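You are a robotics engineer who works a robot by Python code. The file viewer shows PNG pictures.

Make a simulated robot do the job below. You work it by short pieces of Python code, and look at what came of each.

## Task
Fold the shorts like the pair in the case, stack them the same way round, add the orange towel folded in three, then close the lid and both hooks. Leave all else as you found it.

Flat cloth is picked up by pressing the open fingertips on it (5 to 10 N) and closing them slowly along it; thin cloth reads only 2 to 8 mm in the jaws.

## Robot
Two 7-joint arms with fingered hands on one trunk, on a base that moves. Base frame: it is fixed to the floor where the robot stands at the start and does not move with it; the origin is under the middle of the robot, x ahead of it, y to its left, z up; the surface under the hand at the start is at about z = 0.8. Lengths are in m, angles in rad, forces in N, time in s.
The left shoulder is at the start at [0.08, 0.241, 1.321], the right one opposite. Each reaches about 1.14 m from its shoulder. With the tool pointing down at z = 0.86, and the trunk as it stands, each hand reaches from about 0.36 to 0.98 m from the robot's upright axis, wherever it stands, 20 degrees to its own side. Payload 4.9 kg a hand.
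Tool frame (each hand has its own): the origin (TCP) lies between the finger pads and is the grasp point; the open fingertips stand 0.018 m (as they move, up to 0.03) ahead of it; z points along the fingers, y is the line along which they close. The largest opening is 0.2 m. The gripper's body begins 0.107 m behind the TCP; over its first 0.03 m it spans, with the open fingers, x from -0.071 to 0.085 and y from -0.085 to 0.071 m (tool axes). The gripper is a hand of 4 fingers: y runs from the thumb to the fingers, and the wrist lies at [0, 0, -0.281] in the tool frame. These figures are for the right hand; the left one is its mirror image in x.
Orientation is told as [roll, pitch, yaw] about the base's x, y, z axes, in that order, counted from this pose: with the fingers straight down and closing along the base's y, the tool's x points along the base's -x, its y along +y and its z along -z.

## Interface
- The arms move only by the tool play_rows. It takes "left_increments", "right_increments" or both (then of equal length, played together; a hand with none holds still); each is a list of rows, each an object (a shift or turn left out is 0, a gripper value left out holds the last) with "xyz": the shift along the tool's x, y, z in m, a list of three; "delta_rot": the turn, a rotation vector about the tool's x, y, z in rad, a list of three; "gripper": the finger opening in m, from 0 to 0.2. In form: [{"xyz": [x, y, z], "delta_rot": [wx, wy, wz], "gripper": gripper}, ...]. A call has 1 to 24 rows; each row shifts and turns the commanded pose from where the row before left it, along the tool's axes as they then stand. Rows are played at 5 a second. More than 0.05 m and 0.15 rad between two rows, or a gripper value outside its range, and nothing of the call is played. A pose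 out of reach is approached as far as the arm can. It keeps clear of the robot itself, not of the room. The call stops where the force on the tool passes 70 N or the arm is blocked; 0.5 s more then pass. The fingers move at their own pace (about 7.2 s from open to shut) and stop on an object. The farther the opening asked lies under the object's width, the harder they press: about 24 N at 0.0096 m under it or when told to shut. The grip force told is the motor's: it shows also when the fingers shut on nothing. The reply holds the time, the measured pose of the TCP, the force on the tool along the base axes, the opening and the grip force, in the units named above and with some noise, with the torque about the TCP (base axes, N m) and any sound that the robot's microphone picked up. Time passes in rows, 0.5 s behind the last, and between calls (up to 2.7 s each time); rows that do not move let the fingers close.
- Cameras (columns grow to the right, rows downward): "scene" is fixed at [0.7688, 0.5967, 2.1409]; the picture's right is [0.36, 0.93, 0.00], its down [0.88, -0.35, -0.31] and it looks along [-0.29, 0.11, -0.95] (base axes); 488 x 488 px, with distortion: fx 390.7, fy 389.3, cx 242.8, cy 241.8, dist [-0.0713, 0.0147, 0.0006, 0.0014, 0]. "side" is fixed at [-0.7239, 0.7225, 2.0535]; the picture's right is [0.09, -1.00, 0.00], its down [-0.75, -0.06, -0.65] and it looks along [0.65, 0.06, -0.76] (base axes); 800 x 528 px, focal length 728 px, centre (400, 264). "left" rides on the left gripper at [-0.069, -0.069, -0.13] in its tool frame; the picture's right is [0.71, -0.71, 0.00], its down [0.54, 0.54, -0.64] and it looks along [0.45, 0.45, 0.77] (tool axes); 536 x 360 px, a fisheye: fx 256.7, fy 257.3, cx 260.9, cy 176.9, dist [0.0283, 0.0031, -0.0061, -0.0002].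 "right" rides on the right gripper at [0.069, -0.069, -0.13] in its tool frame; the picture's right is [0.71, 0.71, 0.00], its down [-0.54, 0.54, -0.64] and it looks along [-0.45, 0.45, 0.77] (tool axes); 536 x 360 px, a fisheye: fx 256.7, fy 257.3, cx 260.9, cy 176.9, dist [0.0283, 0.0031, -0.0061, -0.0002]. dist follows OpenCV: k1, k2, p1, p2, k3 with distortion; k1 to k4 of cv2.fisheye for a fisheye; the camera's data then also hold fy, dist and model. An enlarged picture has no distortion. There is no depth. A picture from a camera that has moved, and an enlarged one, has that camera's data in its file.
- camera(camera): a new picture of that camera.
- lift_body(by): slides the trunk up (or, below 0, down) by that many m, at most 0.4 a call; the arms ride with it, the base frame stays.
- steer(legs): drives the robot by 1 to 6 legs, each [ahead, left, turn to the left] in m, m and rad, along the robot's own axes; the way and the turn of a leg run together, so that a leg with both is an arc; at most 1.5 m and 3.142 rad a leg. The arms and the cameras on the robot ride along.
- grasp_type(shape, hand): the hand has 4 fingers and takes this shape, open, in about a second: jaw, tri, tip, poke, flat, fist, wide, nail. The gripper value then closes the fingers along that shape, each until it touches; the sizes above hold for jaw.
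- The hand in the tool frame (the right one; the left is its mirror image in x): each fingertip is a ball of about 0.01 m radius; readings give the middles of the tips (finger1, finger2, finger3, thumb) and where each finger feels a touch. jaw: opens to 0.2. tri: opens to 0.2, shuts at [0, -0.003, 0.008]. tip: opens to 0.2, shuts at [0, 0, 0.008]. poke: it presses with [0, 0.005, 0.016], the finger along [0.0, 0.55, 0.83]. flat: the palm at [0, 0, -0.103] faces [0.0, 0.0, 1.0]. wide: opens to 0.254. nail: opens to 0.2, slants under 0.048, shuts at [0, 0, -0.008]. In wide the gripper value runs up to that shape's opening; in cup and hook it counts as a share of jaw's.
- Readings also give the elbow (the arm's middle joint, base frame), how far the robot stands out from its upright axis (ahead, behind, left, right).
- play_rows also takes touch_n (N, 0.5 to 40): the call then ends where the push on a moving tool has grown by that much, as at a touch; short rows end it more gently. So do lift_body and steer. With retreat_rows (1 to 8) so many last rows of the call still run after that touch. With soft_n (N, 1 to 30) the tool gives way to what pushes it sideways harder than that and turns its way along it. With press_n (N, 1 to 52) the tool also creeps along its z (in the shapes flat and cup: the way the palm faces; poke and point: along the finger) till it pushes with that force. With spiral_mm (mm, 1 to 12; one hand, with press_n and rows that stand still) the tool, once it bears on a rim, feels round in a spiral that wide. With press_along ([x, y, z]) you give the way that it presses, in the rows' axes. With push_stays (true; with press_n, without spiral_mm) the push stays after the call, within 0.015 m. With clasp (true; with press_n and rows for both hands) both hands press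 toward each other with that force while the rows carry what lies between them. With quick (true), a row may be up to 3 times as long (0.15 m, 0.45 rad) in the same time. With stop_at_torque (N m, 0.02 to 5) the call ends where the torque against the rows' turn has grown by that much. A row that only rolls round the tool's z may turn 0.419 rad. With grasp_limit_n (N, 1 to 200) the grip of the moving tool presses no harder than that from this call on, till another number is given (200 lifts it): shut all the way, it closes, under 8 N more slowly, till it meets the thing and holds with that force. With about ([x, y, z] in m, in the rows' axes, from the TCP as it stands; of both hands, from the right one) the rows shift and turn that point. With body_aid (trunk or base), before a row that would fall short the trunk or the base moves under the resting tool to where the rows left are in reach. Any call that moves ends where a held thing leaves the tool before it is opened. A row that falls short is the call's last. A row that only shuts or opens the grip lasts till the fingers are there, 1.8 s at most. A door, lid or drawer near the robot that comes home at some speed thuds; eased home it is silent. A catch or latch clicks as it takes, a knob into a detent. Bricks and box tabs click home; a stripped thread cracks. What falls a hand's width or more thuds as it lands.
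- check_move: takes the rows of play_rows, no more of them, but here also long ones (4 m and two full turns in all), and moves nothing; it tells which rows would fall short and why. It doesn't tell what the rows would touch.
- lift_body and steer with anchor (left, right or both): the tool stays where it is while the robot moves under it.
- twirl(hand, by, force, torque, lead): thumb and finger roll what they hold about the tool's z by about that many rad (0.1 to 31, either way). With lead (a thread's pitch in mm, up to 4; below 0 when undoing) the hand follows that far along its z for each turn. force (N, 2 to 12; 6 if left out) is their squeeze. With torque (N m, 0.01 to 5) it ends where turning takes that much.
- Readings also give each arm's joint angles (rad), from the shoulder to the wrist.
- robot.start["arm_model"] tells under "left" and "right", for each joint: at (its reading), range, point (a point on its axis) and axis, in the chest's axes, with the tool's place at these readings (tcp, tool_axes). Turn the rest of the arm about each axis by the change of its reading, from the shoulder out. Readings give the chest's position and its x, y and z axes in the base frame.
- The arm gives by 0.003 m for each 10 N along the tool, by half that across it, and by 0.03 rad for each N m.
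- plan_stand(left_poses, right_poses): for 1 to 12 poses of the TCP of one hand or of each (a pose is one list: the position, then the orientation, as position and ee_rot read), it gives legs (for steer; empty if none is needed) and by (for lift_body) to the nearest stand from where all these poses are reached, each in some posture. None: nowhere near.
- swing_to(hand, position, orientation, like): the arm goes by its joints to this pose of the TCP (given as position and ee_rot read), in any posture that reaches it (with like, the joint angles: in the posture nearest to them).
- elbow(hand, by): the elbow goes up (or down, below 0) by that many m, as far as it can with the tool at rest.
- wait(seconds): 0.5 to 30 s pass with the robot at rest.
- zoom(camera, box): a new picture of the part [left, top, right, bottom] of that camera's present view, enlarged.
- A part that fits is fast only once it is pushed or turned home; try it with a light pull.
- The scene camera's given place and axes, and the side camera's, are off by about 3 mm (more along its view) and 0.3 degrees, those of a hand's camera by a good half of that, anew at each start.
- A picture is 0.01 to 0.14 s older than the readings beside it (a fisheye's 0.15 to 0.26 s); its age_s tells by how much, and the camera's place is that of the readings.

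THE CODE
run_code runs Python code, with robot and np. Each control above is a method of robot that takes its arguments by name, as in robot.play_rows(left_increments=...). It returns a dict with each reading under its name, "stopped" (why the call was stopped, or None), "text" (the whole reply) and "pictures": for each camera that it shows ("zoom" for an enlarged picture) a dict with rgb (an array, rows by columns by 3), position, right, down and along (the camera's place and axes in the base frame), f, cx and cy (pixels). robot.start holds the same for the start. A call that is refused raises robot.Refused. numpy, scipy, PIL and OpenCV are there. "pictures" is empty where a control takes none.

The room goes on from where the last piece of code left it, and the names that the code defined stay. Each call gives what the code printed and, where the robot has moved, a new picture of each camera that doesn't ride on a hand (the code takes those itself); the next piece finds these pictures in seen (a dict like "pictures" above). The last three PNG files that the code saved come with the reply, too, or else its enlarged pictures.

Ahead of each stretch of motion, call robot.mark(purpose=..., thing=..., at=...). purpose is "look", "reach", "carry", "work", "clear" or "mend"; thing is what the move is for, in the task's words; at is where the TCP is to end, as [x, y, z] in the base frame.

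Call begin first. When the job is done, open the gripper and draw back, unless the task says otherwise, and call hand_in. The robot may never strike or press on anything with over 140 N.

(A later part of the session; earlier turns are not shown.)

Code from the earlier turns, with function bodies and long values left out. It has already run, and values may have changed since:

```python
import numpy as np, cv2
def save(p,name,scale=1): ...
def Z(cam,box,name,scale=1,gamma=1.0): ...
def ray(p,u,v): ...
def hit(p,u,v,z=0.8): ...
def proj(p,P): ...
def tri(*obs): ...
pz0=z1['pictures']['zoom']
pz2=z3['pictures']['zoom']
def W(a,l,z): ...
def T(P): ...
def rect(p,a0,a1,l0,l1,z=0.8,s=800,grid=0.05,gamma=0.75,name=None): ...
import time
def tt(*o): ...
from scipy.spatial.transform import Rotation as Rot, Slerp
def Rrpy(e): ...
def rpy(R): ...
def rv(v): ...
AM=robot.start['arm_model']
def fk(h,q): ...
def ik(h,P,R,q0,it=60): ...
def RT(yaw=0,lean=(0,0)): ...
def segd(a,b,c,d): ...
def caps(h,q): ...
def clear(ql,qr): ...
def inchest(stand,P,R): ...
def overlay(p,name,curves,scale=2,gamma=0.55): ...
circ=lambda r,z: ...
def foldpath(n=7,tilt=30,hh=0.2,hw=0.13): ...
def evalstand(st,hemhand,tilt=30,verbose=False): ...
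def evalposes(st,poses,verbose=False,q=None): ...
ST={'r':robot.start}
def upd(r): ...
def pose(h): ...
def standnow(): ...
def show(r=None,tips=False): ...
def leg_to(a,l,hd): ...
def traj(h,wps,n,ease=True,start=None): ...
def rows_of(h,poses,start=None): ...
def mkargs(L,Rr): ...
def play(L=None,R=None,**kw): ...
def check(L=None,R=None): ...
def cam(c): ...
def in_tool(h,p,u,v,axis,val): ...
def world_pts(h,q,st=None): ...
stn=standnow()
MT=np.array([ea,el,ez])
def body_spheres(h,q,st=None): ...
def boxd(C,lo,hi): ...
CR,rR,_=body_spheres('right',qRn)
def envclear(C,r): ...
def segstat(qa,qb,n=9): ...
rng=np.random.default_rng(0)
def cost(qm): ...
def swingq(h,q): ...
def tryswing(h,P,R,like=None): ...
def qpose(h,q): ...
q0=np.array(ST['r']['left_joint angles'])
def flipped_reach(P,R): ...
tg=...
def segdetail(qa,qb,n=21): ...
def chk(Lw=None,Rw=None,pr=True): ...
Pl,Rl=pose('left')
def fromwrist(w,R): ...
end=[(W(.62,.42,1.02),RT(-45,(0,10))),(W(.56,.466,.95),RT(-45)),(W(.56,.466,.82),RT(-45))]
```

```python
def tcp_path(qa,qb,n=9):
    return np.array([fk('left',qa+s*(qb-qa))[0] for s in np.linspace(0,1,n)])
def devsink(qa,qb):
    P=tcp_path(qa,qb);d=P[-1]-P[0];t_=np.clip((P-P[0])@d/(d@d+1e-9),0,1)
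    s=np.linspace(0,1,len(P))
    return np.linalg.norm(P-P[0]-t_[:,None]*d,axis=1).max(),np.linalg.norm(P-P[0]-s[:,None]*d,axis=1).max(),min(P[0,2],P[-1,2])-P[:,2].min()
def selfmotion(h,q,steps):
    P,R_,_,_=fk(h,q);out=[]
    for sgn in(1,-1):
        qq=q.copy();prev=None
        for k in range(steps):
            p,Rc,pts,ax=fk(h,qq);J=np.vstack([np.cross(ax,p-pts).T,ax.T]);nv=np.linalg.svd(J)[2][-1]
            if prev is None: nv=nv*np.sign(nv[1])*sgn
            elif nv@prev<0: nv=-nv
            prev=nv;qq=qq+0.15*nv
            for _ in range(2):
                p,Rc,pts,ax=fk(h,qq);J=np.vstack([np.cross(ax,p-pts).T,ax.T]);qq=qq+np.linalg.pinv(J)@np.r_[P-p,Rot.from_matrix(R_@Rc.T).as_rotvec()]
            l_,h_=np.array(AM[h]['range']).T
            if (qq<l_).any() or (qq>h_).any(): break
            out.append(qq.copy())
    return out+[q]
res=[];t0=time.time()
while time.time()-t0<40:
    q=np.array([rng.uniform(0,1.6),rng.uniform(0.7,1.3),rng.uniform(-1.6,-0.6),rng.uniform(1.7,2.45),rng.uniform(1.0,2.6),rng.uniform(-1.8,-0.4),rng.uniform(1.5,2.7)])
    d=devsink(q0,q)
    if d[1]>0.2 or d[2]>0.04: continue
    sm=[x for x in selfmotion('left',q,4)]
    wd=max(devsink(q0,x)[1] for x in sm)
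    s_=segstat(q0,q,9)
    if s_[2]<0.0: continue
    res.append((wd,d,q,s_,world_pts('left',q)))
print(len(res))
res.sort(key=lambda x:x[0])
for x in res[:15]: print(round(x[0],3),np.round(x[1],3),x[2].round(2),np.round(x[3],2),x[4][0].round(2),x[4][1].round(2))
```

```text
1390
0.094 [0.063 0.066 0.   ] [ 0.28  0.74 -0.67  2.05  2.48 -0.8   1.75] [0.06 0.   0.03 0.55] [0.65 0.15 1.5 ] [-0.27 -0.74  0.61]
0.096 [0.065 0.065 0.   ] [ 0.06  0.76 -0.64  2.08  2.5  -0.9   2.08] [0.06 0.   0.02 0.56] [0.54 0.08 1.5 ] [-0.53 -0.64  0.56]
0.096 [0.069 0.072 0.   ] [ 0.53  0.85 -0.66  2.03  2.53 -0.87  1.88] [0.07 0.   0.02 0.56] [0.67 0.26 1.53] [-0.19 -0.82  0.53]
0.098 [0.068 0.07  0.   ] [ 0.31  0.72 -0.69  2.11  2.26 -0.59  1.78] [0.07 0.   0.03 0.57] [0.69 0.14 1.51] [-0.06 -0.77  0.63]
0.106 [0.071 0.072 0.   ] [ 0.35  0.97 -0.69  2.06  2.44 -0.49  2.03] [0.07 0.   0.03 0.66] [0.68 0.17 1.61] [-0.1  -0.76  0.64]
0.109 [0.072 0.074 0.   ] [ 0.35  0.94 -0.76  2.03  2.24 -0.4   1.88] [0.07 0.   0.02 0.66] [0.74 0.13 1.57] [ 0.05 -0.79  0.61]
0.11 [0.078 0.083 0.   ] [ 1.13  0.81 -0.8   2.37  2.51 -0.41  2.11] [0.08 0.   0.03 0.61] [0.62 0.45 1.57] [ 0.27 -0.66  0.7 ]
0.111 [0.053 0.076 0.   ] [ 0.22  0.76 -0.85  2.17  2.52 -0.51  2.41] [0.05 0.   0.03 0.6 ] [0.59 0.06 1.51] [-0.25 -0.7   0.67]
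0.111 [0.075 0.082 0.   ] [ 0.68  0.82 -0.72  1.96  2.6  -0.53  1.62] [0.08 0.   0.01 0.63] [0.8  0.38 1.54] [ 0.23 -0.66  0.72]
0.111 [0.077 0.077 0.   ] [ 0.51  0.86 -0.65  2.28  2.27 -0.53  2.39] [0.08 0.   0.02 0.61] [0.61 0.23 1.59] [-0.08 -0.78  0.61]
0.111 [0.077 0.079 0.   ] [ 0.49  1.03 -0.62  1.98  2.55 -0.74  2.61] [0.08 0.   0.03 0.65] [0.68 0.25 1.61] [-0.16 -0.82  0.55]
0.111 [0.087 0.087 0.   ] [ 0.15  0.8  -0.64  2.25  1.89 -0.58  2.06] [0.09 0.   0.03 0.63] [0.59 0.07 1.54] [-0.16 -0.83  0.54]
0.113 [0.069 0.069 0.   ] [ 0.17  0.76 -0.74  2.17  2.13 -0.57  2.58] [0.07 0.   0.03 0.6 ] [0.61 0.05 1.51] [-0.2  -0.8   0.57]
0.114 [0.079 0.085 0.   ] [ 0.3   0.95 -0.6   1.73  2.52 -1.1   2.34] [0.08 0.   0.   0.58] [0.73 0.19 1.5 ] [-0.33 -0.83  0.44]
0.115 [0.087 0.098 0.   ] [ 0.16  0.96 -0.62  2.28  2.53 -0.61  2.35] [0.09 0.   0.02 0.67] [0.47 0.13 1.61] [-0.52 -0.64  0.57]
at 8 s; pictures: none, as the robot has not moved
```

```python
Ph=np.array([.56,.466,.97])
def tot(x):
    return x[3][3]+np.linalg.norm(x[4][0]-Ph)+0.15*np.arccos(-x[4][1][2])
sel=sorted([x for x in res if x[0]<0.195 and x[3][2]>0.012],key=tot)
offer=[];last=0
for x in sel:
    if tot(x)<last+0.012: continue
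    P,R_=qpose('left',x[2])
    if flipped_reach(P,R_)<0.02: continue
    offer.append(x);last=tot(x)
    if len(offer)>=25: break
for x in offer: print(round(tot(x),2),round(x[0],3),x[2].round(2),np.round(x[3],2),x[4][0].round(2),x[4][1].round(2))
for x in offer:
    P,R_=qpose('left',x[2]); robot.mark(purpose='reach',thing='shorts',at=list(map(float,P)))
    if tryswing('left',P,R_,x[2]): print(x[2]);break
```

```text
0.98 0.193 [ 0.5   0.93 -0.65  2.27  1.91 -1.7   1.8 ] [0.08 0.   0.03 0.43] [0.59 0.22 1.28] [-0.16 -0.81 -0.56]
1.02 0.181 [ 1.02  1.12 -0.62  2.28  2.48 -1.63  2.22] [0.09 0.   0.02 0.45] [0.49 0.39 1.37] [-0.18 -0.85 -0.49]
1.05 0.194 [ 0.23  0.83 -0.72  2.34  2.17 -1.7   1.52] [0.05 0.   0.01 0.42] [0.41 0.15 1.27] [-0.68 -0.58 -0.46]
1.06 0.173 [ 0.24  0.76 -0.78  2.09  2.17 -1.65  2.49] [0.06 0.01 0.03 0.4 ] [0.5  0.11 1.26] [-0.71 -0.66 -0.24]
1.08 0.192 [ 0.14  0.84 -0.82  2.16  2.3  -1.71  2.03] [0.05 0.   0.02 0.43] [0.41 0.12 1.26] [-0.85 -0.4  -0.34]
1.1 0.149 [ 0.51  1.14 -0.62  1.85  2.41 -1.79  1.59] [0.1  0.   0.03 0.47] [0.61 0.29 1.39] [-0.52 -0.76 -0.39]
1.11 0.174 [ 0.93  1.19 -0.75  1.88  2.51 -1.7   2.41] [0.11 0.   0.02 0.5 ] [0.62 0.42 1.39] [-0.28 -0.89 -0.36]
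1.13 0.173 [ 0.3   1.13 -0.6   1.91  1.93 -1.77  2.1 ] [0.1  0.01 0.03 0.51] [0.67 0.18 1.34] [-0.25 -0.77 -0.59]
1.15 0.174 [ 0.42  1.05 -0.73  1.99  2.23 -1.52  2.11] [0.07 0.   0.03 0.47] [0.6  0.17 1.36] [-0.47 -0.83 -0.3 ]
1.17 0.163 [ 0.26  0.72 -0.79  2.05  2.07 -1.42  1.6 ] [0.06 0.01 0.02 0.44] [0.56 0.07 1.28] [-0.55 -0.83 -0.08]
1.18 0.166 [ 0.7   1.21 -0.69  1.82  2.34 -1.62  2.08] [0.1  0.   0.04 0.52] [0.68 0.33 1.41] [-0.25 -0.9  -0.35]
1.2 0.184 [ 0.68  0.87 -0.75  2.38  2.11 -1.17  1.89] [0.06 0.   0.01 0.47] [0.54 0.2  1.39] [-0.2  -0.98 -0.07]
1.21 0.161 [ 0.68  0.84 -0.86  2.03  2.38 -1.2   2.48] [0.07 0.   0.02 0.47] [0.65 0.23 1.37] [-0.28 -0.95  0.16]
1.22 0.163 [ 0.31  0.71 -0.69  2.41  2.04 -1.28  1.71] [0.06 0.   0.03 0.46] [0.45 0.11 1.36] [-0.49 -0.87 -0.05]
1.24 0.148 [ 0.34  1.03 -0.64  2.1   2.41 -1.41  2.51] [0.06 0.   0.03 0.47] [0.51 0.17 1.43] [-0.62 -0.77 -0.14]
1.25 0.191 [ 0.6   1.06 -0.67  2.37  1.44 -1.31  2.62] [0.09 0.   0.02 0.54] [0.69 0.21 1.4 ] [ 0.42 -0.86 -0.28]
1.27 0.173 [ 0.47  0.89 -0.73  2.36  1.14 -1.29  2.11] [0.1  0.01 0.03 0.55] [0.74 0.16 1.35] [ 0.5  -0.84 -0.23]
1.29 0.187 [ 0.8   0.84 -0.84  2.39  1.84 -0.9   2.69] [0.07 0.   0.01 0.52] [0.64 0.22 1.41] [ 0.16 -0.98  0.11]
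1.3 0.13 [ 0.48  0.97 -0.63  2.15  2.53 -1.25  2.56] [0.07 0.   0.03 0.49] [0.52 0.22 1.48] [-0.56 -0.82  0.1 ]
1.32 0.169 [ 0.39  0.91 -0.73  2.14  1.93 -1.13  2.22] [0.06 0.   0.03 0.52] [0.64 0.1  1.39] [-0.18 -0.98 -0.04]
1.33 0.147 [ 0.24  1.03 -0.64  2.    2.15 -1.31  2.26] [0.07 0.   0.02 0.52] [0.59 0.1  1.43] [-0.45 -0.89 -0.1 ]
1.35 0.169 [ 0.68  1.29 -0.67  2.06  2.46 -1.25  2.27] [0.07 0.   0.04 0.56] [0.57 0.25 1.51] [-0.29 -0.94 -0.19]
1.36 0.192 [ 0.65  1.27 -0.88  1.84  2.46 -1.21  1.83] [0.07 0.   0.04 0.59] [0.69 0.22 1.45] [-0.26 -0.96 -0.11]
1.38 0.163 [ 0.67  1.28 -0.83  1.92  2.55 -1.2   1.54] [0.07 0.   0.04 0.58] [0.64 0.23 1.49] [-0.34 -0.94 -0.08]
1.39 0.183 [ 0.56  1.05 -0.83  2.09  2.18 -0.98  2.38] [0.06 0.   0.03 0.57] [0.65 0.15 1.45] [-0.17 -0.98  0.05]
refused it found no way there; nothing moved 0.3
refused it found no way there; nothing moved 0.5
refused it found no way there; nothing moved 0.3
refused it found no way there; nothing moved 0.3
refused it found no way there; nothing moved 0.4
refused it found no way there; nothing moved 0.4
refused it found no way there; nothing moved 0.4
refused it found no way there; nothing moved 0.3
refused it found no way there; nothing moved 0.3
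refused it found no way there; nothing moved 0.3
refused it found no way there; nothing moved 0.3
refused it found no way there; nothing moved 0.3
refused it found no way there; nothing moved 0.3
refused it found no way there; nothing moved 0.3
refused it found no way there; nothing moved 0.3
refused it found no way there; nothing moved 0.3
refused it found no way there; nothing moved 0.3
refused it found no way there; nothing moved 0.3
refused it found no way there; nothing moved 0.3
refused it found no way there; nothing moved 0.4
refused it found no way there; nothing moved 0.4
refused it found no way there; nothing moved 0.3
refused it found no way there; nothing moved 0.3
refused it found no way there; nothing moved 0.4
refused it found no way there; nothing moved 0.3
at 8 s; pictures: scene, side
```

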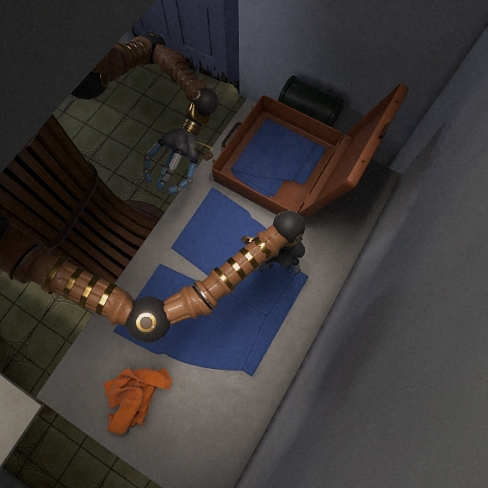

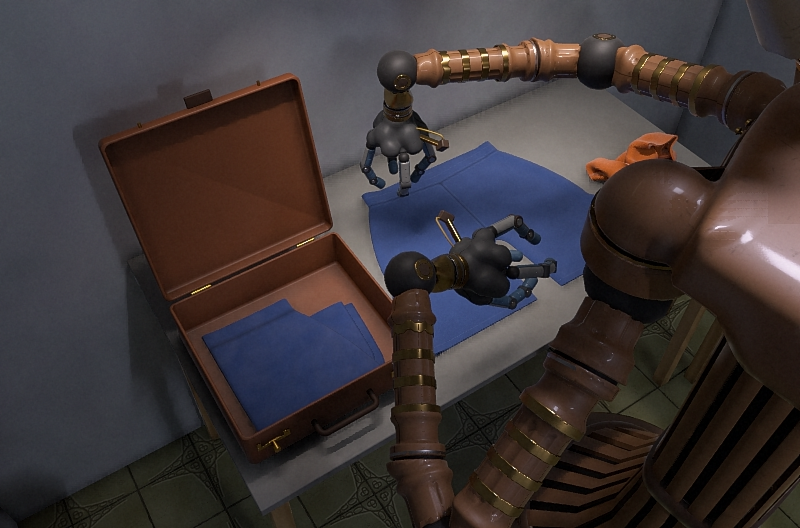

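```python
shl=np.array([0.209,0.42])
def wr(rho,b,z): return (shl[0]+rho*np.cos(np.radians(b)),shl[1]+rho*np.sin(np.radians(b)),z)
def Rdir(az,el_,roll=0):
    # turn the present tool so that it points to table azimuth az, elevation el_, by the least turn
    d=W(np.cos(np.radians(el_))*np.cos(np.radians(az)),np.cos(np.radians(el_))*np.sin(np.radians(az)),np.sin(np.radians(el_)))
    R=RT(-45+roll);ax=np.cross(R[:,2],d);return rv(ax/np.linalg.norm(ax)*np.arccos(R[:,2]@d))@R
good=[]
for z in(1.1,1.15,1.2):
  rho=0.043+np.sqrt(0.415**2-(z-0.873)**2)
  for dr in(-0.03,0,0.02):
    if np.hypot(rho+dr,1.32-z)<0.345: continue
    for b in(0,-15,-30):
      for az,el_ in((-60,-15),(-20,-20)):
        R_=Rdir(az,el_)
        path=[fromwrist(wr(rho+dr,20,z),Rdir(-75,-20)),fromwrist(wr(rho+dr,b,z),R_),fromwrist(wr(rho+0.08,b,z+0.03),R_),fromwrist(wr(0.46,b/2,1.25),Rdir(az,-55))]
        t=chk(path+end,pr=False)
        print(z,dr,b,az,t[22:170].replace('(1 is at the shoulder)',''))
```

```text
1.1 -0.03 0 -60 
1.1 -0.03 0 -20 
1.1 -0.03 -15 -60 
1.1 -0.03 -15 -20 
1.1 -0.03 -30 -60 hort: row 3 (row 3: the arm would meet the other arm; short by 0.008 m and 0.0 rad; another posture of the arm reaches the last pose; with body_aid 
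1.1 -0.03 -30 -20 
1.1 0 0 -60 
1.1 0 0 -20 
1.1 0 -15 -60 
1.1 0 -15 -20 
1.1 0 -30 -60 hort: row 3 (row 3: the arm would meet the other arm; short by 0.008 m and 0.0 rad; another posture of the arm reaches the last pose; with body_aid 
1.1 0 -30 -20 
1.1 0.02 0 -60 
1.1 0.02 0 -20 hort: row 2 (row 2: joint 1 at its end ; short by 0.007 m and 0.035 rad; another posture of the arm reaches the last pose; wit
1.1 0.02 -15 -60 
1.1 0.02 -15 -20 
1.1 0.02 -30 -60 hort: row 3 (row 3: the arm would meet the other arm; short by 0.007 m and 0.0 rad; another posture of the arm reaches the last pose; with body_aid 
1.1 0.02 -30 -20 
1.15 -0.03 0 -60 
1.15 -0.03 0 -20 
1.15 -0.03 -15 -60 hort: row 3, 4 (row 3: the arm would meet the other arm; short by 0.025 m and 0.0 rad; another posture of the arm reaches the last pose; with body_a
1.15 -0.03 -15 -20 hort: row 2, 3 (row 2: joint 4 at its end ; short by 0.117 m and 0.681 rad; another posture of the arm reaches the last pose; 
1.15 -0.03 -30 -60 hort: row 3, 4 (row 3: the arm would meet the other arm; short by 0.069 m and 0.0 rad; another posture of the arm reaches the last pose; with body_a
1.15 -0.03 -30 -20 hort: row 2, 3, 4 (row 2: joint 4 at its end ; short by 0.147 m and 0.838 rad; another posture of the arm reaches the last pos
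1.15 0 0 -60 
1.15 0 0 -20 
1.15 0 -15 -60 hort: row 3, 4 (row 3: the arm would meet the other arm; short by 0.023 m and 0.0 rad; another posture of the arm reaches the last pose; with body_a
1.15 0 -15 -20 hort: row 3 (row 3: the arm would meet the other arm; short by 0.016 m and 0.0 rad; another posture of the arm reaches the last pose; with body_aid 
1.15 0 -30 -60 hort: row 3, 4 (row 3: the arm would meet the other arm; short by 0.067 m and 0.0 rad; another posture of the arm reaches the last pose; with body_a
1.15 0 -30 -20 hort: row 3, 4 (row 3: the arm would meet the other arm; short by 0.028 m and 0.0 rad; another posture of the arm reaches the last pose; with body_a
1.15 0.02 0 -60 
1.15 0.02 0 -20 
1.15 0.02 -15 -60 hort: row 3, 4 (row 3: the arm would meet the other arm; short by 0.022 m and 0.0 rad; another posture of the arm reaches the last pose; with body_a
1.15 0.02 -15 -20 hort: row 3 (row 3: the arm would meet the other arm; short by 0.013 m and 0.0 rad; another posture of the arm reaches the last pose; with body_aid 
1.15 0.02 -30 -60 hort: row 3, 4 (row 3: the arm would meet the other arm; short by 0.06 m and 0.0 rad; another posture of the arm reaches the last pose; with body_ai
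1.15 0.02 -30 -20 hort: row 3, 4 (row 3: the arm would meet the other arm; short by 0.026 m and 0.0 rad; another posture of the arm reaches the last pose; with body_a
at 8 s; pictures: scene, side
```

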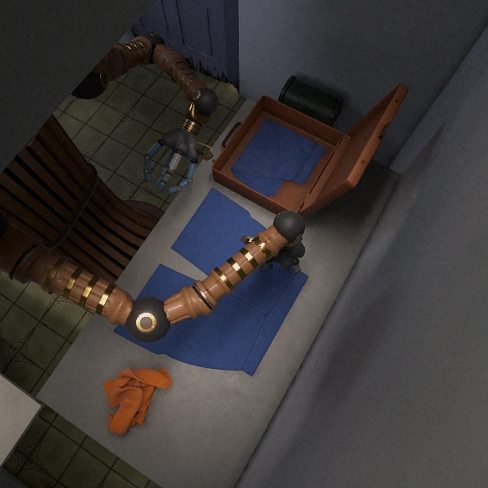

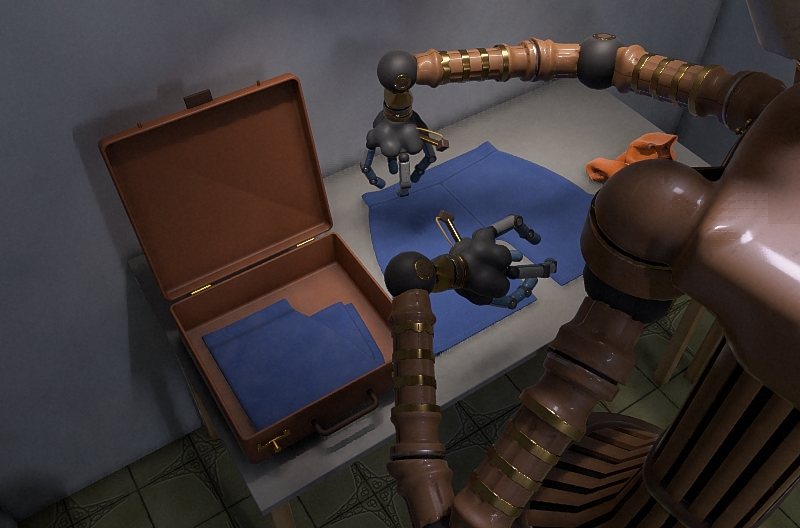

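```python
def check(L=None,R=None,pr=True):
    n=len(L or R);k=int(np.ceil(n/24))
    sub=lambda X: None if X is None else X[(n-1)%k::k]
    t=robot.check_move(**mkargs(sub(L),sub(R)))['text']
    t='\n'.join(l for l in t.split('\n') if 'fingertips at' not in l and l.strip())
    ok='short' not in t
    if pr: print('check:',t[:400] or 'ok')
    return ok
def wpath(ws):
    pts=[pose('left')]+ws;d=[np.linalg.norm(b[0]-a[0])+0.3*np.linalg.norm(Rot.from_matrix(a[1].T@b[1]).as_rotvec()) for a,b in zip(pts,pts[1:])]
    s=np.cumsum(d)/np.sum(d);s[-1]=1
    return [(si,w[0],w[1],None) for si,w in zip(s,ws)],np.sum(d)
opts=[]
for b in(10,5,0):
  for e2 in(-35,-20):
    ws=[fromwrist(wr(0.365,b+10,1.11),Rdir(-75,-22)),fromwrist(wr(0.39,b,1.11),Rdir(-65,-20)),fromwrist(wr(0.45,b,1.15),Rdir(-65,e2)),(W(.6,.38,1.0),RT(-45,(0,20))),(W(.562,.466,.93),RT(-45))]
    wp,ln=wpath(ws);Lp=traj('left',wp,24)
    print(b,e2,round(ln,2),end=' ');ok=check(Lp)
    if ok: opts.append((ln,wp))
```

```text
10 -35 1.5 check: every row is in reach
10 -20 1.54 check: every row is in reach
5 -35 1.55 check: every row is in reach
5 -20 1.59 check: every row is in reach
0 -35 1.59 check: every row is in reach
0 -20 1.64 check: every row is in reach
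at 8 s; pictures: scene, side
```

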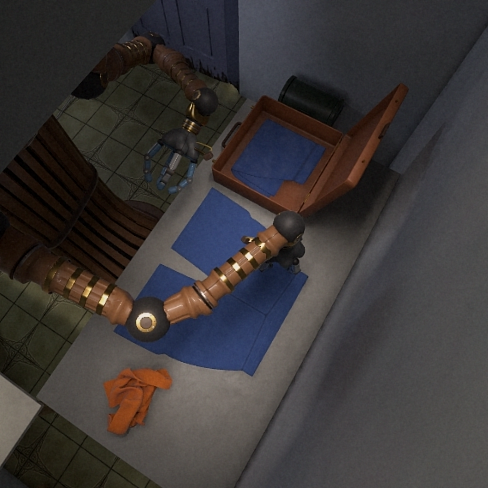

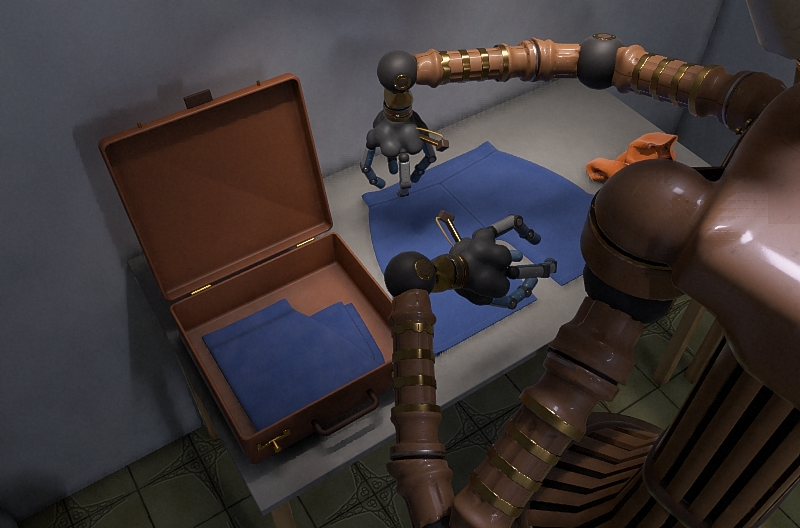

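```python
def check(L=None,R=None,pr=True):
    n=len(L or R);k=int(np.ceil(n/24))
    sub=lambda X: None if X is None else X[(n-1)%k::k]
    t=robot.check_move(**mkargs(sub(L),sub(R)))['text']
    t='\n'.join(l for l in t.split('\n') if 'fingertips at' not in l and l.strip())
    ok='short' not in t
    if pr: print('check:',t[:260] or 'ok')
    return ok
opts=[]
for b in(20,15,10,5,0):
  for e1,e2 in((-35,-50),(-22,-35)):
    ws=[fromwrist(wr(0.385,b,1.11),Rdir(-70,e1)),fromwrist(wr(0.44,b,1.15),Rdir(-70,e2)),(W(.585,.42,.97),RT(-45,(0,14))),(W(.562,.466,.92),RT(-45))]
    wp,ln=wpath(ws);Lp=traj('left',wp,22)
    print(b,e1,round(ln,2),end=' ');ok=check(Lp+[(W(.62,.4,1.0),RT(-45),None),(W(.75,.3,1.0),RT(-45),None)])
    if ok: opts.append((ln,wp))
```

```text
20 -35 1.21 check: left hand would fall short: row 17, 18, 19, 20, 21, 23, 24 (row 17: joint 1 at its end (1 is at the shoulder); short by 0.01 m and 0.035 rad; another posture of the arm reaches the last pose; with body_aid the robot looks for a place from which the rows are in
20 -22 1.29 check: left hand would fall short: row 17, 18, 19, 20, 21, 23, 24 (row 17: joint 1, 2 at its end (1 is at the shoulder); short by 0.007 m and 0.052 rad; another posture of the arm reaches the last pose; with body_aid the robot looks for a place from which the rows ar
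15 -35 1.24 check: left hand would fall short: row 15, 16, 17, 18, 19, 20, 21, 23, 24 (row 15: joint 1 at its end (1 is at the shoulder); short by 0.008 m and 0.035 rad; another posture of the arm reaches the last pose; with body_aid the robot looks for a place from which the ro
15 -22 1.34 check: left hand would fall short: row 14, 15, 16, 17, 18, 19, 20, 21, 23, 24 (row 14: joint 1 at its end (1 is at the shoulder); short by 0.005 m and 0.035 rad; another posture of the arm reaches the last pose; with body_aid the robot looks for a place from which th
10 -35 1.28 check: left hand would fall short: row 13, 14, 15, 16, 17, 18, 19, 20, 21, 23, 24 (row 13: joint 1 at its end (1 is at the shoulder); short by 0.007 m and 0.017 rad; another posture of the arm reaches the last pose; with body_aid the robot looks for a place from whic
10 -22 1.39 check: left hand would fall short: row 13, 14, 15, 16, 17, 18, 19, 20, 21, 23, 24 (row 13: joint 1 at its end (1 is at the shoulder); short by 0.031 m and 0.157 rad; another posture of the arm reaches the last pose; with body_aid the robot looks for a place from whic
5 -35 1.32 check: left hand would fall short: row 13, 14, 15, 16, 17, 18, 19, 20, 21, 22, 23, 24 (row 13: joint 1 at its end (1 is at the shoulder); short by 0.036 m and 0.122 rad; another posture of the arm reaches the last pose; with body_aid the robot looks for a place from 
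5 -22 1.44 check: every row is in reach
0 -35 1.36 check: every row is in reach
0 -22 1.49 check: every row is in reach
at 8 s; pictures: scene, side
```

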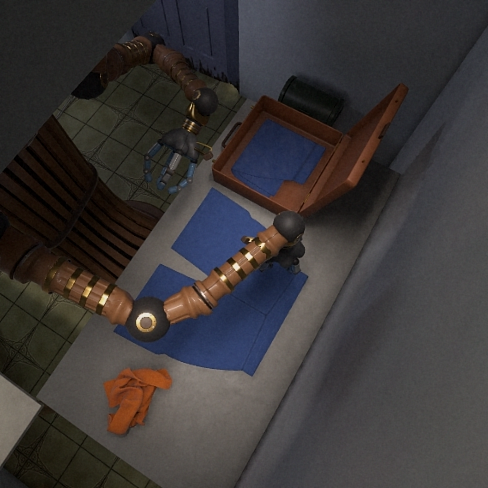

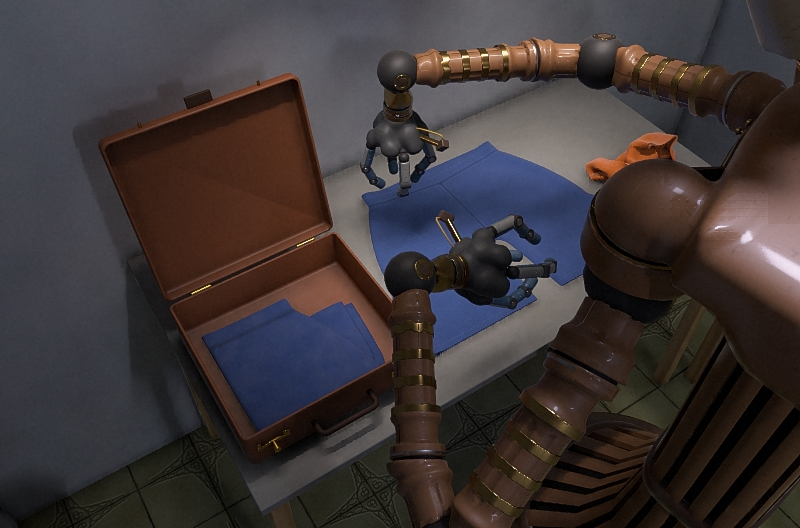

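```python
b=-2
ws=[fromwrist(wr(0.385,b,1.11),Rdir(-70,-30)),fromwrist(wr(0.44,b,1.15),Rdir(-70,-44)),(W(.585,.41,.97),RT(-45,(0,14))),(W(.562,.462,.93),RT(-45))]
wp,ln=wpath(ws);Lp=traj('left',wp,24)
Rp=traj('right',[(1,W(.981,.355,.875),RT(-45),None)],24)
rw=rows_of('left',Lp);print(max(np.linalg.norm(x['xyz']) for x in rw),max(np.linalg.norm(x['delta_rot']) for x in rw),min(p[0][2] for p in Lp))
ok1=check(traj('left',wp,22)+[(W(.62,.4,1.0),RT(-45),None),(W(.75,.3,1.0),RT(-45),None)])
if ok1 and check(Lp,Rp):
    robot.mark(purpose='reach',thing='shorts',at=list(map(float,W(.562,.462,.93))))
    play(Lp,Rp);show()
    cl=cam('left');cr=cam('right');save(cl,'l.png',2);save(cr,'r.png',2)
```

```text
0.047872049638049564 0.16675894677979985 0.93
check: every row is in reach
check: every row is in reach
Traceback (most recent call last):
  File "code35", line 9, in <module>
    play(Lp,Rp);show()
    ~~~~^^^^^^^
  File "code11", line 56, in play
    assert kw.get('quick') or (m<=0.05 and mr<=0.15),(m,mr)
           ^^^^^^^^^^^^^^^^^^^^^^^^^^^^^^^^^^^^^^^^^
AssertionError: (np.float64(0.047872049638049564), np.float64(0.16675894677979985))
at 8 s; pictures: scene, side
```

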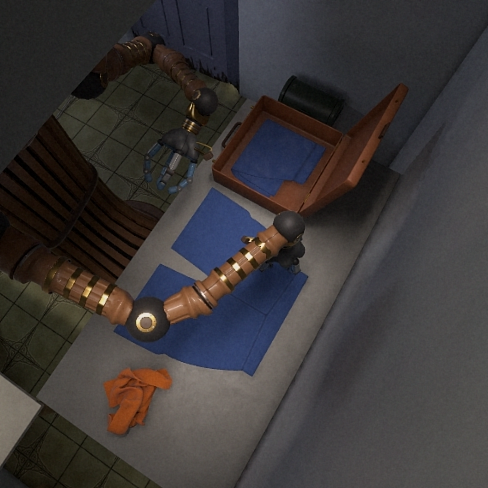

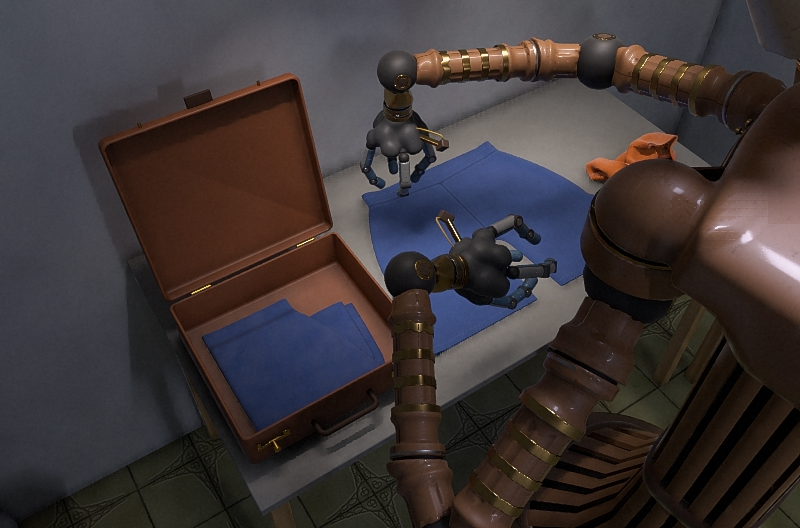

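```python
def resample(h,dense,n):
    P,R_=pose(h);seq=[(P,R_,None)]+dense
    d=[max(np.linalg.norm(b[0]-a[0])/0.05,np.linalg.norm(Rot.from_matrix(a[1].T@b[1]).as_rotvec())/0.15) for a,b in zip(seq,seq[1:])]
    c=np.cumsum(d);w=np.ones(n);w[0]=w[-1]=0.4;w[1]=w[-2]=0.75
    idx=np.searchsorted(c,np.cumsum(w)/w.sum()*c[-1]-1e-9);return [dense[min(i,len(dense)-1)] for i in idx]
Lp=resample('left',traj('left',wp,600,ease=False),24)
rw=rows_of('left',Lp);print(max(np.linalg.norm(x['xyz']) for x in rw),max(np.linalg.norm(x['delta_rot']) for x in rw))
if check(Lp[:22]+[(W(.62,.4,1.0),RT(-45),None),(W(.75,.3,1.0),RT(-45),None)]) and check(Lp,Rp):
    play(Lp,Rp);show()
    cl=cam('left');cr=cam('right');save(cl,'l.png',2);save(cr,'r.png',2)
```

```text
0.04204549038149906 0.12676614256504357
check: every row is in reach
check: every row is in reach
t 17.5 stopped None stand [0.169 0.172 8.08  1.32 ]
  left T [0.5623 0.4626 0.9299] zT [ 0. -0. -1.] yT [0.7  0.71 0.  ] F [-1.2  0.2 -1.2] w 0.0549 gf 0.1 q [ 1.23  1.1  -1.71  2.48  1.16 -1.85  1.88] elb [0.34 0.8  1.11]
  right T [0.981  0.3551 0.8749] zT [-0.   -0.01 -1.  ] yT [ 0.71  0.71 -0.01] F [-1.1  2.5  0.4] w 0.0554 gf 0.0 q [-0.    1.28 -1.38  0.82  1.23 -1.51  0.16] elb [0.71 0.04 1.2 ]
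  | left joints allow a turn about the tool's z of: [5.061, -1.222]
  | right joints allow a turn about the tool's z of: [2.967, -3.142]
at 18 s; pictures: scene, side, l.png, r.png
```

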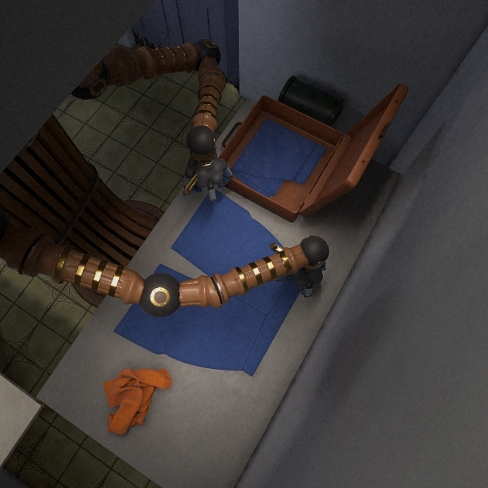

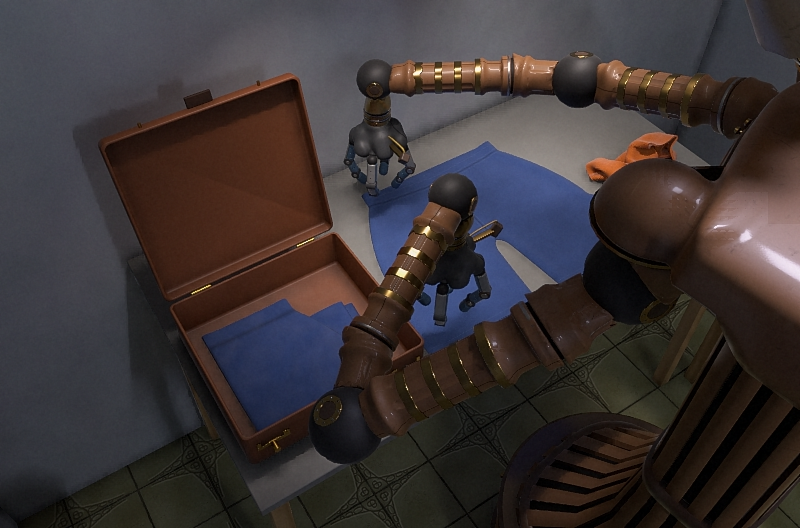

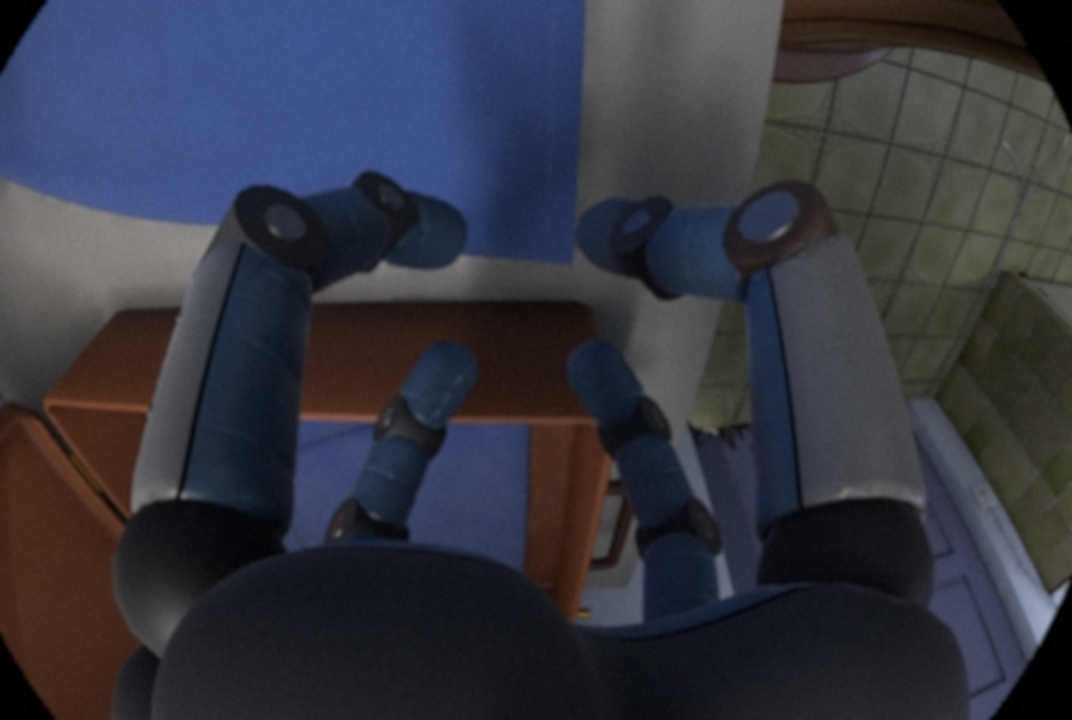

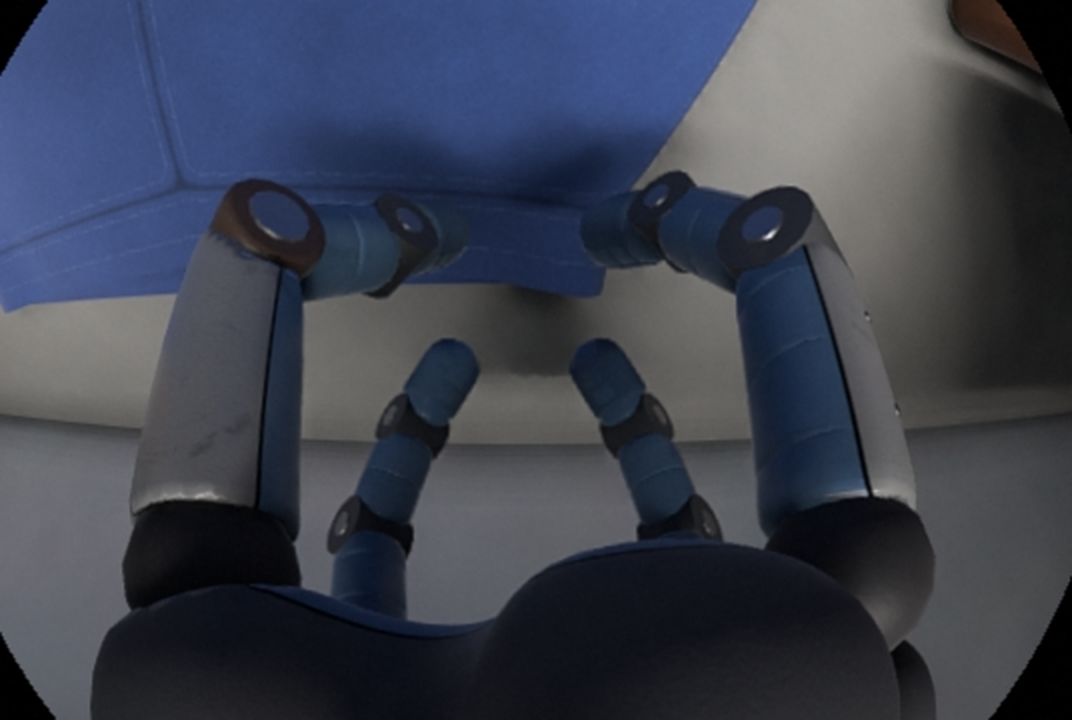

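```python
show()
for z in(0.797,0.802):
    print(z,'hem corner',T(hit(cl,573/2,263/2,z)),'waist corner',T(hit(cr,601/2,296/2,z+0.008)),'waist edge',T(hit(cr,470/2,284/2,z+0.003)),'case foot',T(hit(cl,480/2,302/2,z)))
print('rim',T(hit(cl,480/2,421/2,0.893)))
print(tt((cl,573/2,263/2),(pz2,260,31),(pz0,530,376)))
print(tt((cr,601/2,296/2),(pz2,422,181)))
print(tt((cr,180/2,187/2),(pz2,352,248),(pz0,541,163)))
```

```text
t 17.5 stopped None stand [0.169 0.172 8.08  1.32 ]
  left T [0.5623 0.4626 0.9299] zT [ 0. -0. -1.] yT [0.7  0.71 0.  ] F [-1.2  0.2 -1.2] w 0.0549 gf 0.1 q [ 1.23  1.1  -1.71  2.48  1.16 -1.85  1.88] elb [0.34 0.8  1.11]
  right T [0.981  0.3551 0.8749] zT [-0.   -0.01 -1.  ] yT [ 0.71  0.71 -0.01] F [-1.1  2.5  0.4] w 0.0554 gf 0.0 q [-0.    1.28 -1.38  0.82  1.23 -1.51  0.16] elb [0.71 0.04 1.2 ]
  | left joints allow a turn about the tool's z of: [5.061, -1.222]
  | right joints allow a turn about the tool's z of: [2.967, -3.142]
0.797 hem corner [0.5312 0.5148 0.797 ] waist corner [1.0145 0.3916 0.805 ] waist edge [1.0114 0.3303 0.8   ] case foot [0.5869 0.5428 0.797 ]
0.802 hem corner [0.5318 0.5119 0.802 ] waist corner [1.0113 0.3907 0.81  ] waist edge [1.0083 0.331  0.805 ] case foot [0.5864 0.5394 0.802 ]
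rim [0.5808 0.5459 0.893 ]
(array([0.5349, 0.5083, 0.8037]), array([0.0036, 0.0035, 0.0002]))
(array([1.0099, 0.3884, 0.8109]), array([0.0022, 0.0022]))
(array([0.9525, 0.1941, 0.8022]), array([0.0014, 0.001 , 0.0006]))
at 18 s; pictures: none, as the robot has not moved
```

```python
robot.mark(purpose='reach',thing='shorts',at=list(map(float,W(.565,.470,.82))))
L=traj('left',[(0.4,W(.565,.469,.89),RT(-45),None),(1,W(.565,.470,.827),RT(-45),None)],8)
R=traj('right',[(1,W(.978,.357,.828),RT(-45),None)],8)
if check(L,R):
    play(L,R);show()
def pinch_rows(h,w0,shift=(0,0),pre=6,nclose=11,post=3):
    P,R_=pose(h);out=[(P,R_,None)]*pre
    for k in range(1,nclose+1): out.append((P+W(shift[0],shift[1],0)*k/nclose,R_,max(0.0,w0*(1-k/nclose))))
    return out+[(out[-1][0],R_,0.0)]*post
```

```text
check: every row is in reach
t 19.9 stopped None stand [0.169 0.172 8.08  1.32 ]
  left T [0.5652 0.4699 0.8266] zT [-0.  0. -1.] yT [ 0.71  0.71 -0.  ] F [-1.6  1.1 -0.3] w 0.0549 gf 0.2 q [ 1.26  1.15 -1.99  2.36  0.98 -1.6   1.83] elb [0.32 0.81 1.12]
  right T [0.9779 0.3571 0.8276] zT [-0.  0. -1.] yT [0.71 0.71 0.  ] F [-0.7 -1.4 -0.1] w 0.0554 gf 0.0 q [-0.03  1.23 -1.39  0.76  1.2  -1.44  0.14] elb [0.7  0.05 1.18]
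  | left joints allow a turn about the tool's z of: [5.411, -1.571]
  | right joints allow a turn about the tool's z of: [2.967, -3.142]
at 20 s; pictures: scene, side
```

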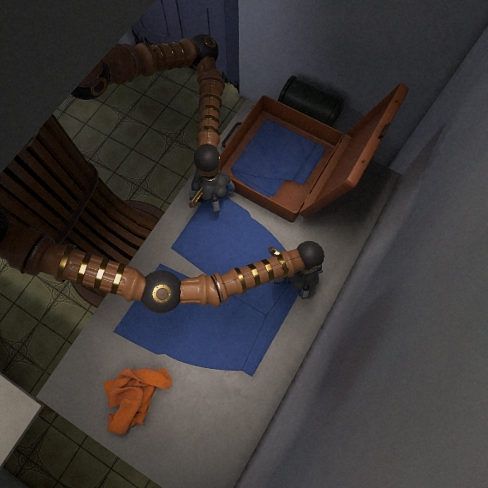

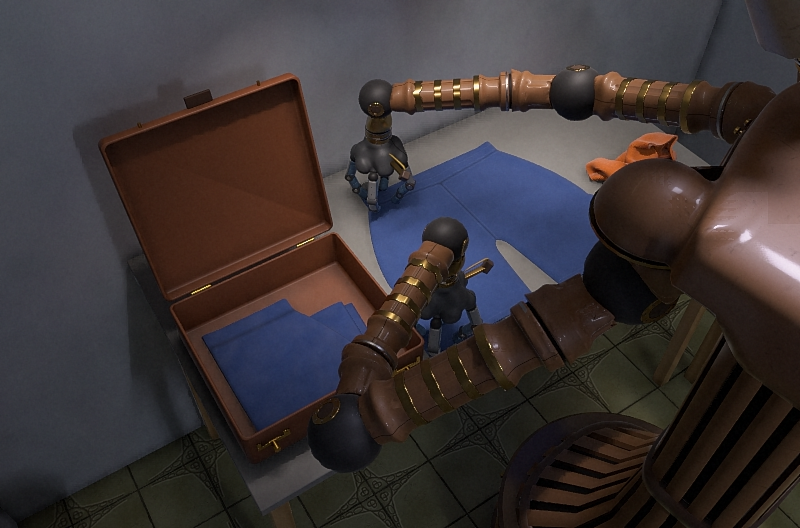

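```python
if not ST['r']['stopped'] and pose('left')[0][2]<0.83:
    robot.mark(purpose='work',thing='shorts',at=list(map(float,W(.578,.456,.818))))
    t0=time.time()
    play(pinch_rows('left',0.055,(0.013,-0.014),pre=7),pinch_rows('right',0.055,(-0.013,-0.014),pre=7),press_n=7);show(tips=True);print(time.time()-t0)
    cl=cam('left');cr=cam('right');save(cl,'l.png',2);save(cr,'r.png',2)
    zz=Z('side',[330,130,530,400],'z.png',1.5,0.6)
```

```text
t 23.4 stopped stopped in row 15 (left hand): the held thing left the tool; the commanded pose is now the measured one stand [0.169 0.172 8.08  1.32 ]
  left T [0.5729 0.4614 0.8201] zT [ 0.  0. -1.] yT [0.71 0.71 0.  ] F [-1.4 -0.7 11.1] w 0.0168 gf 14.1 q [ 1.23  1.13 -1.99  2.33  0.97 -1.6   1.83] elb [0.33 0.8  1.11]
    tips [[-0.014, -0.0015, 0.0061], [0.0004, 0.0141, 0.0067], [0.0155, -0.0008, 0.006], [0.0003, -0.015, 0.0059]]
  right T [0.9704 0.3486 0.8199] zT [ 0.  0. -1.] yT [0.71 0.71 0.  ] F [-0.9 -0.8  1.6] w 0.0229 gf 23.7 q [ 0.01  1.21 -1.39  0.83  1.18 -1.45  0.16] elb [0.7  0.04 1.17]
    tips [[0.0092, -0.0005, 0.0015], [0.0001, 0.0101, 0.0033], [-0.0095, -0.001, 0.0023], [0.0002, -0.0123, 0.0034]]
  | left joints allow a turn about the tool's z of: [5.411, -1.571]
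  | right joints allow a turn about the tool's z of: [2.967, -3.142]
  | stopped in row 15 (left hand): the held thing left the tool; the commanded pose is now the measured one
14.461559057235718
at 23 s; pictures: scene, side, l.png, r.png, z.png
```

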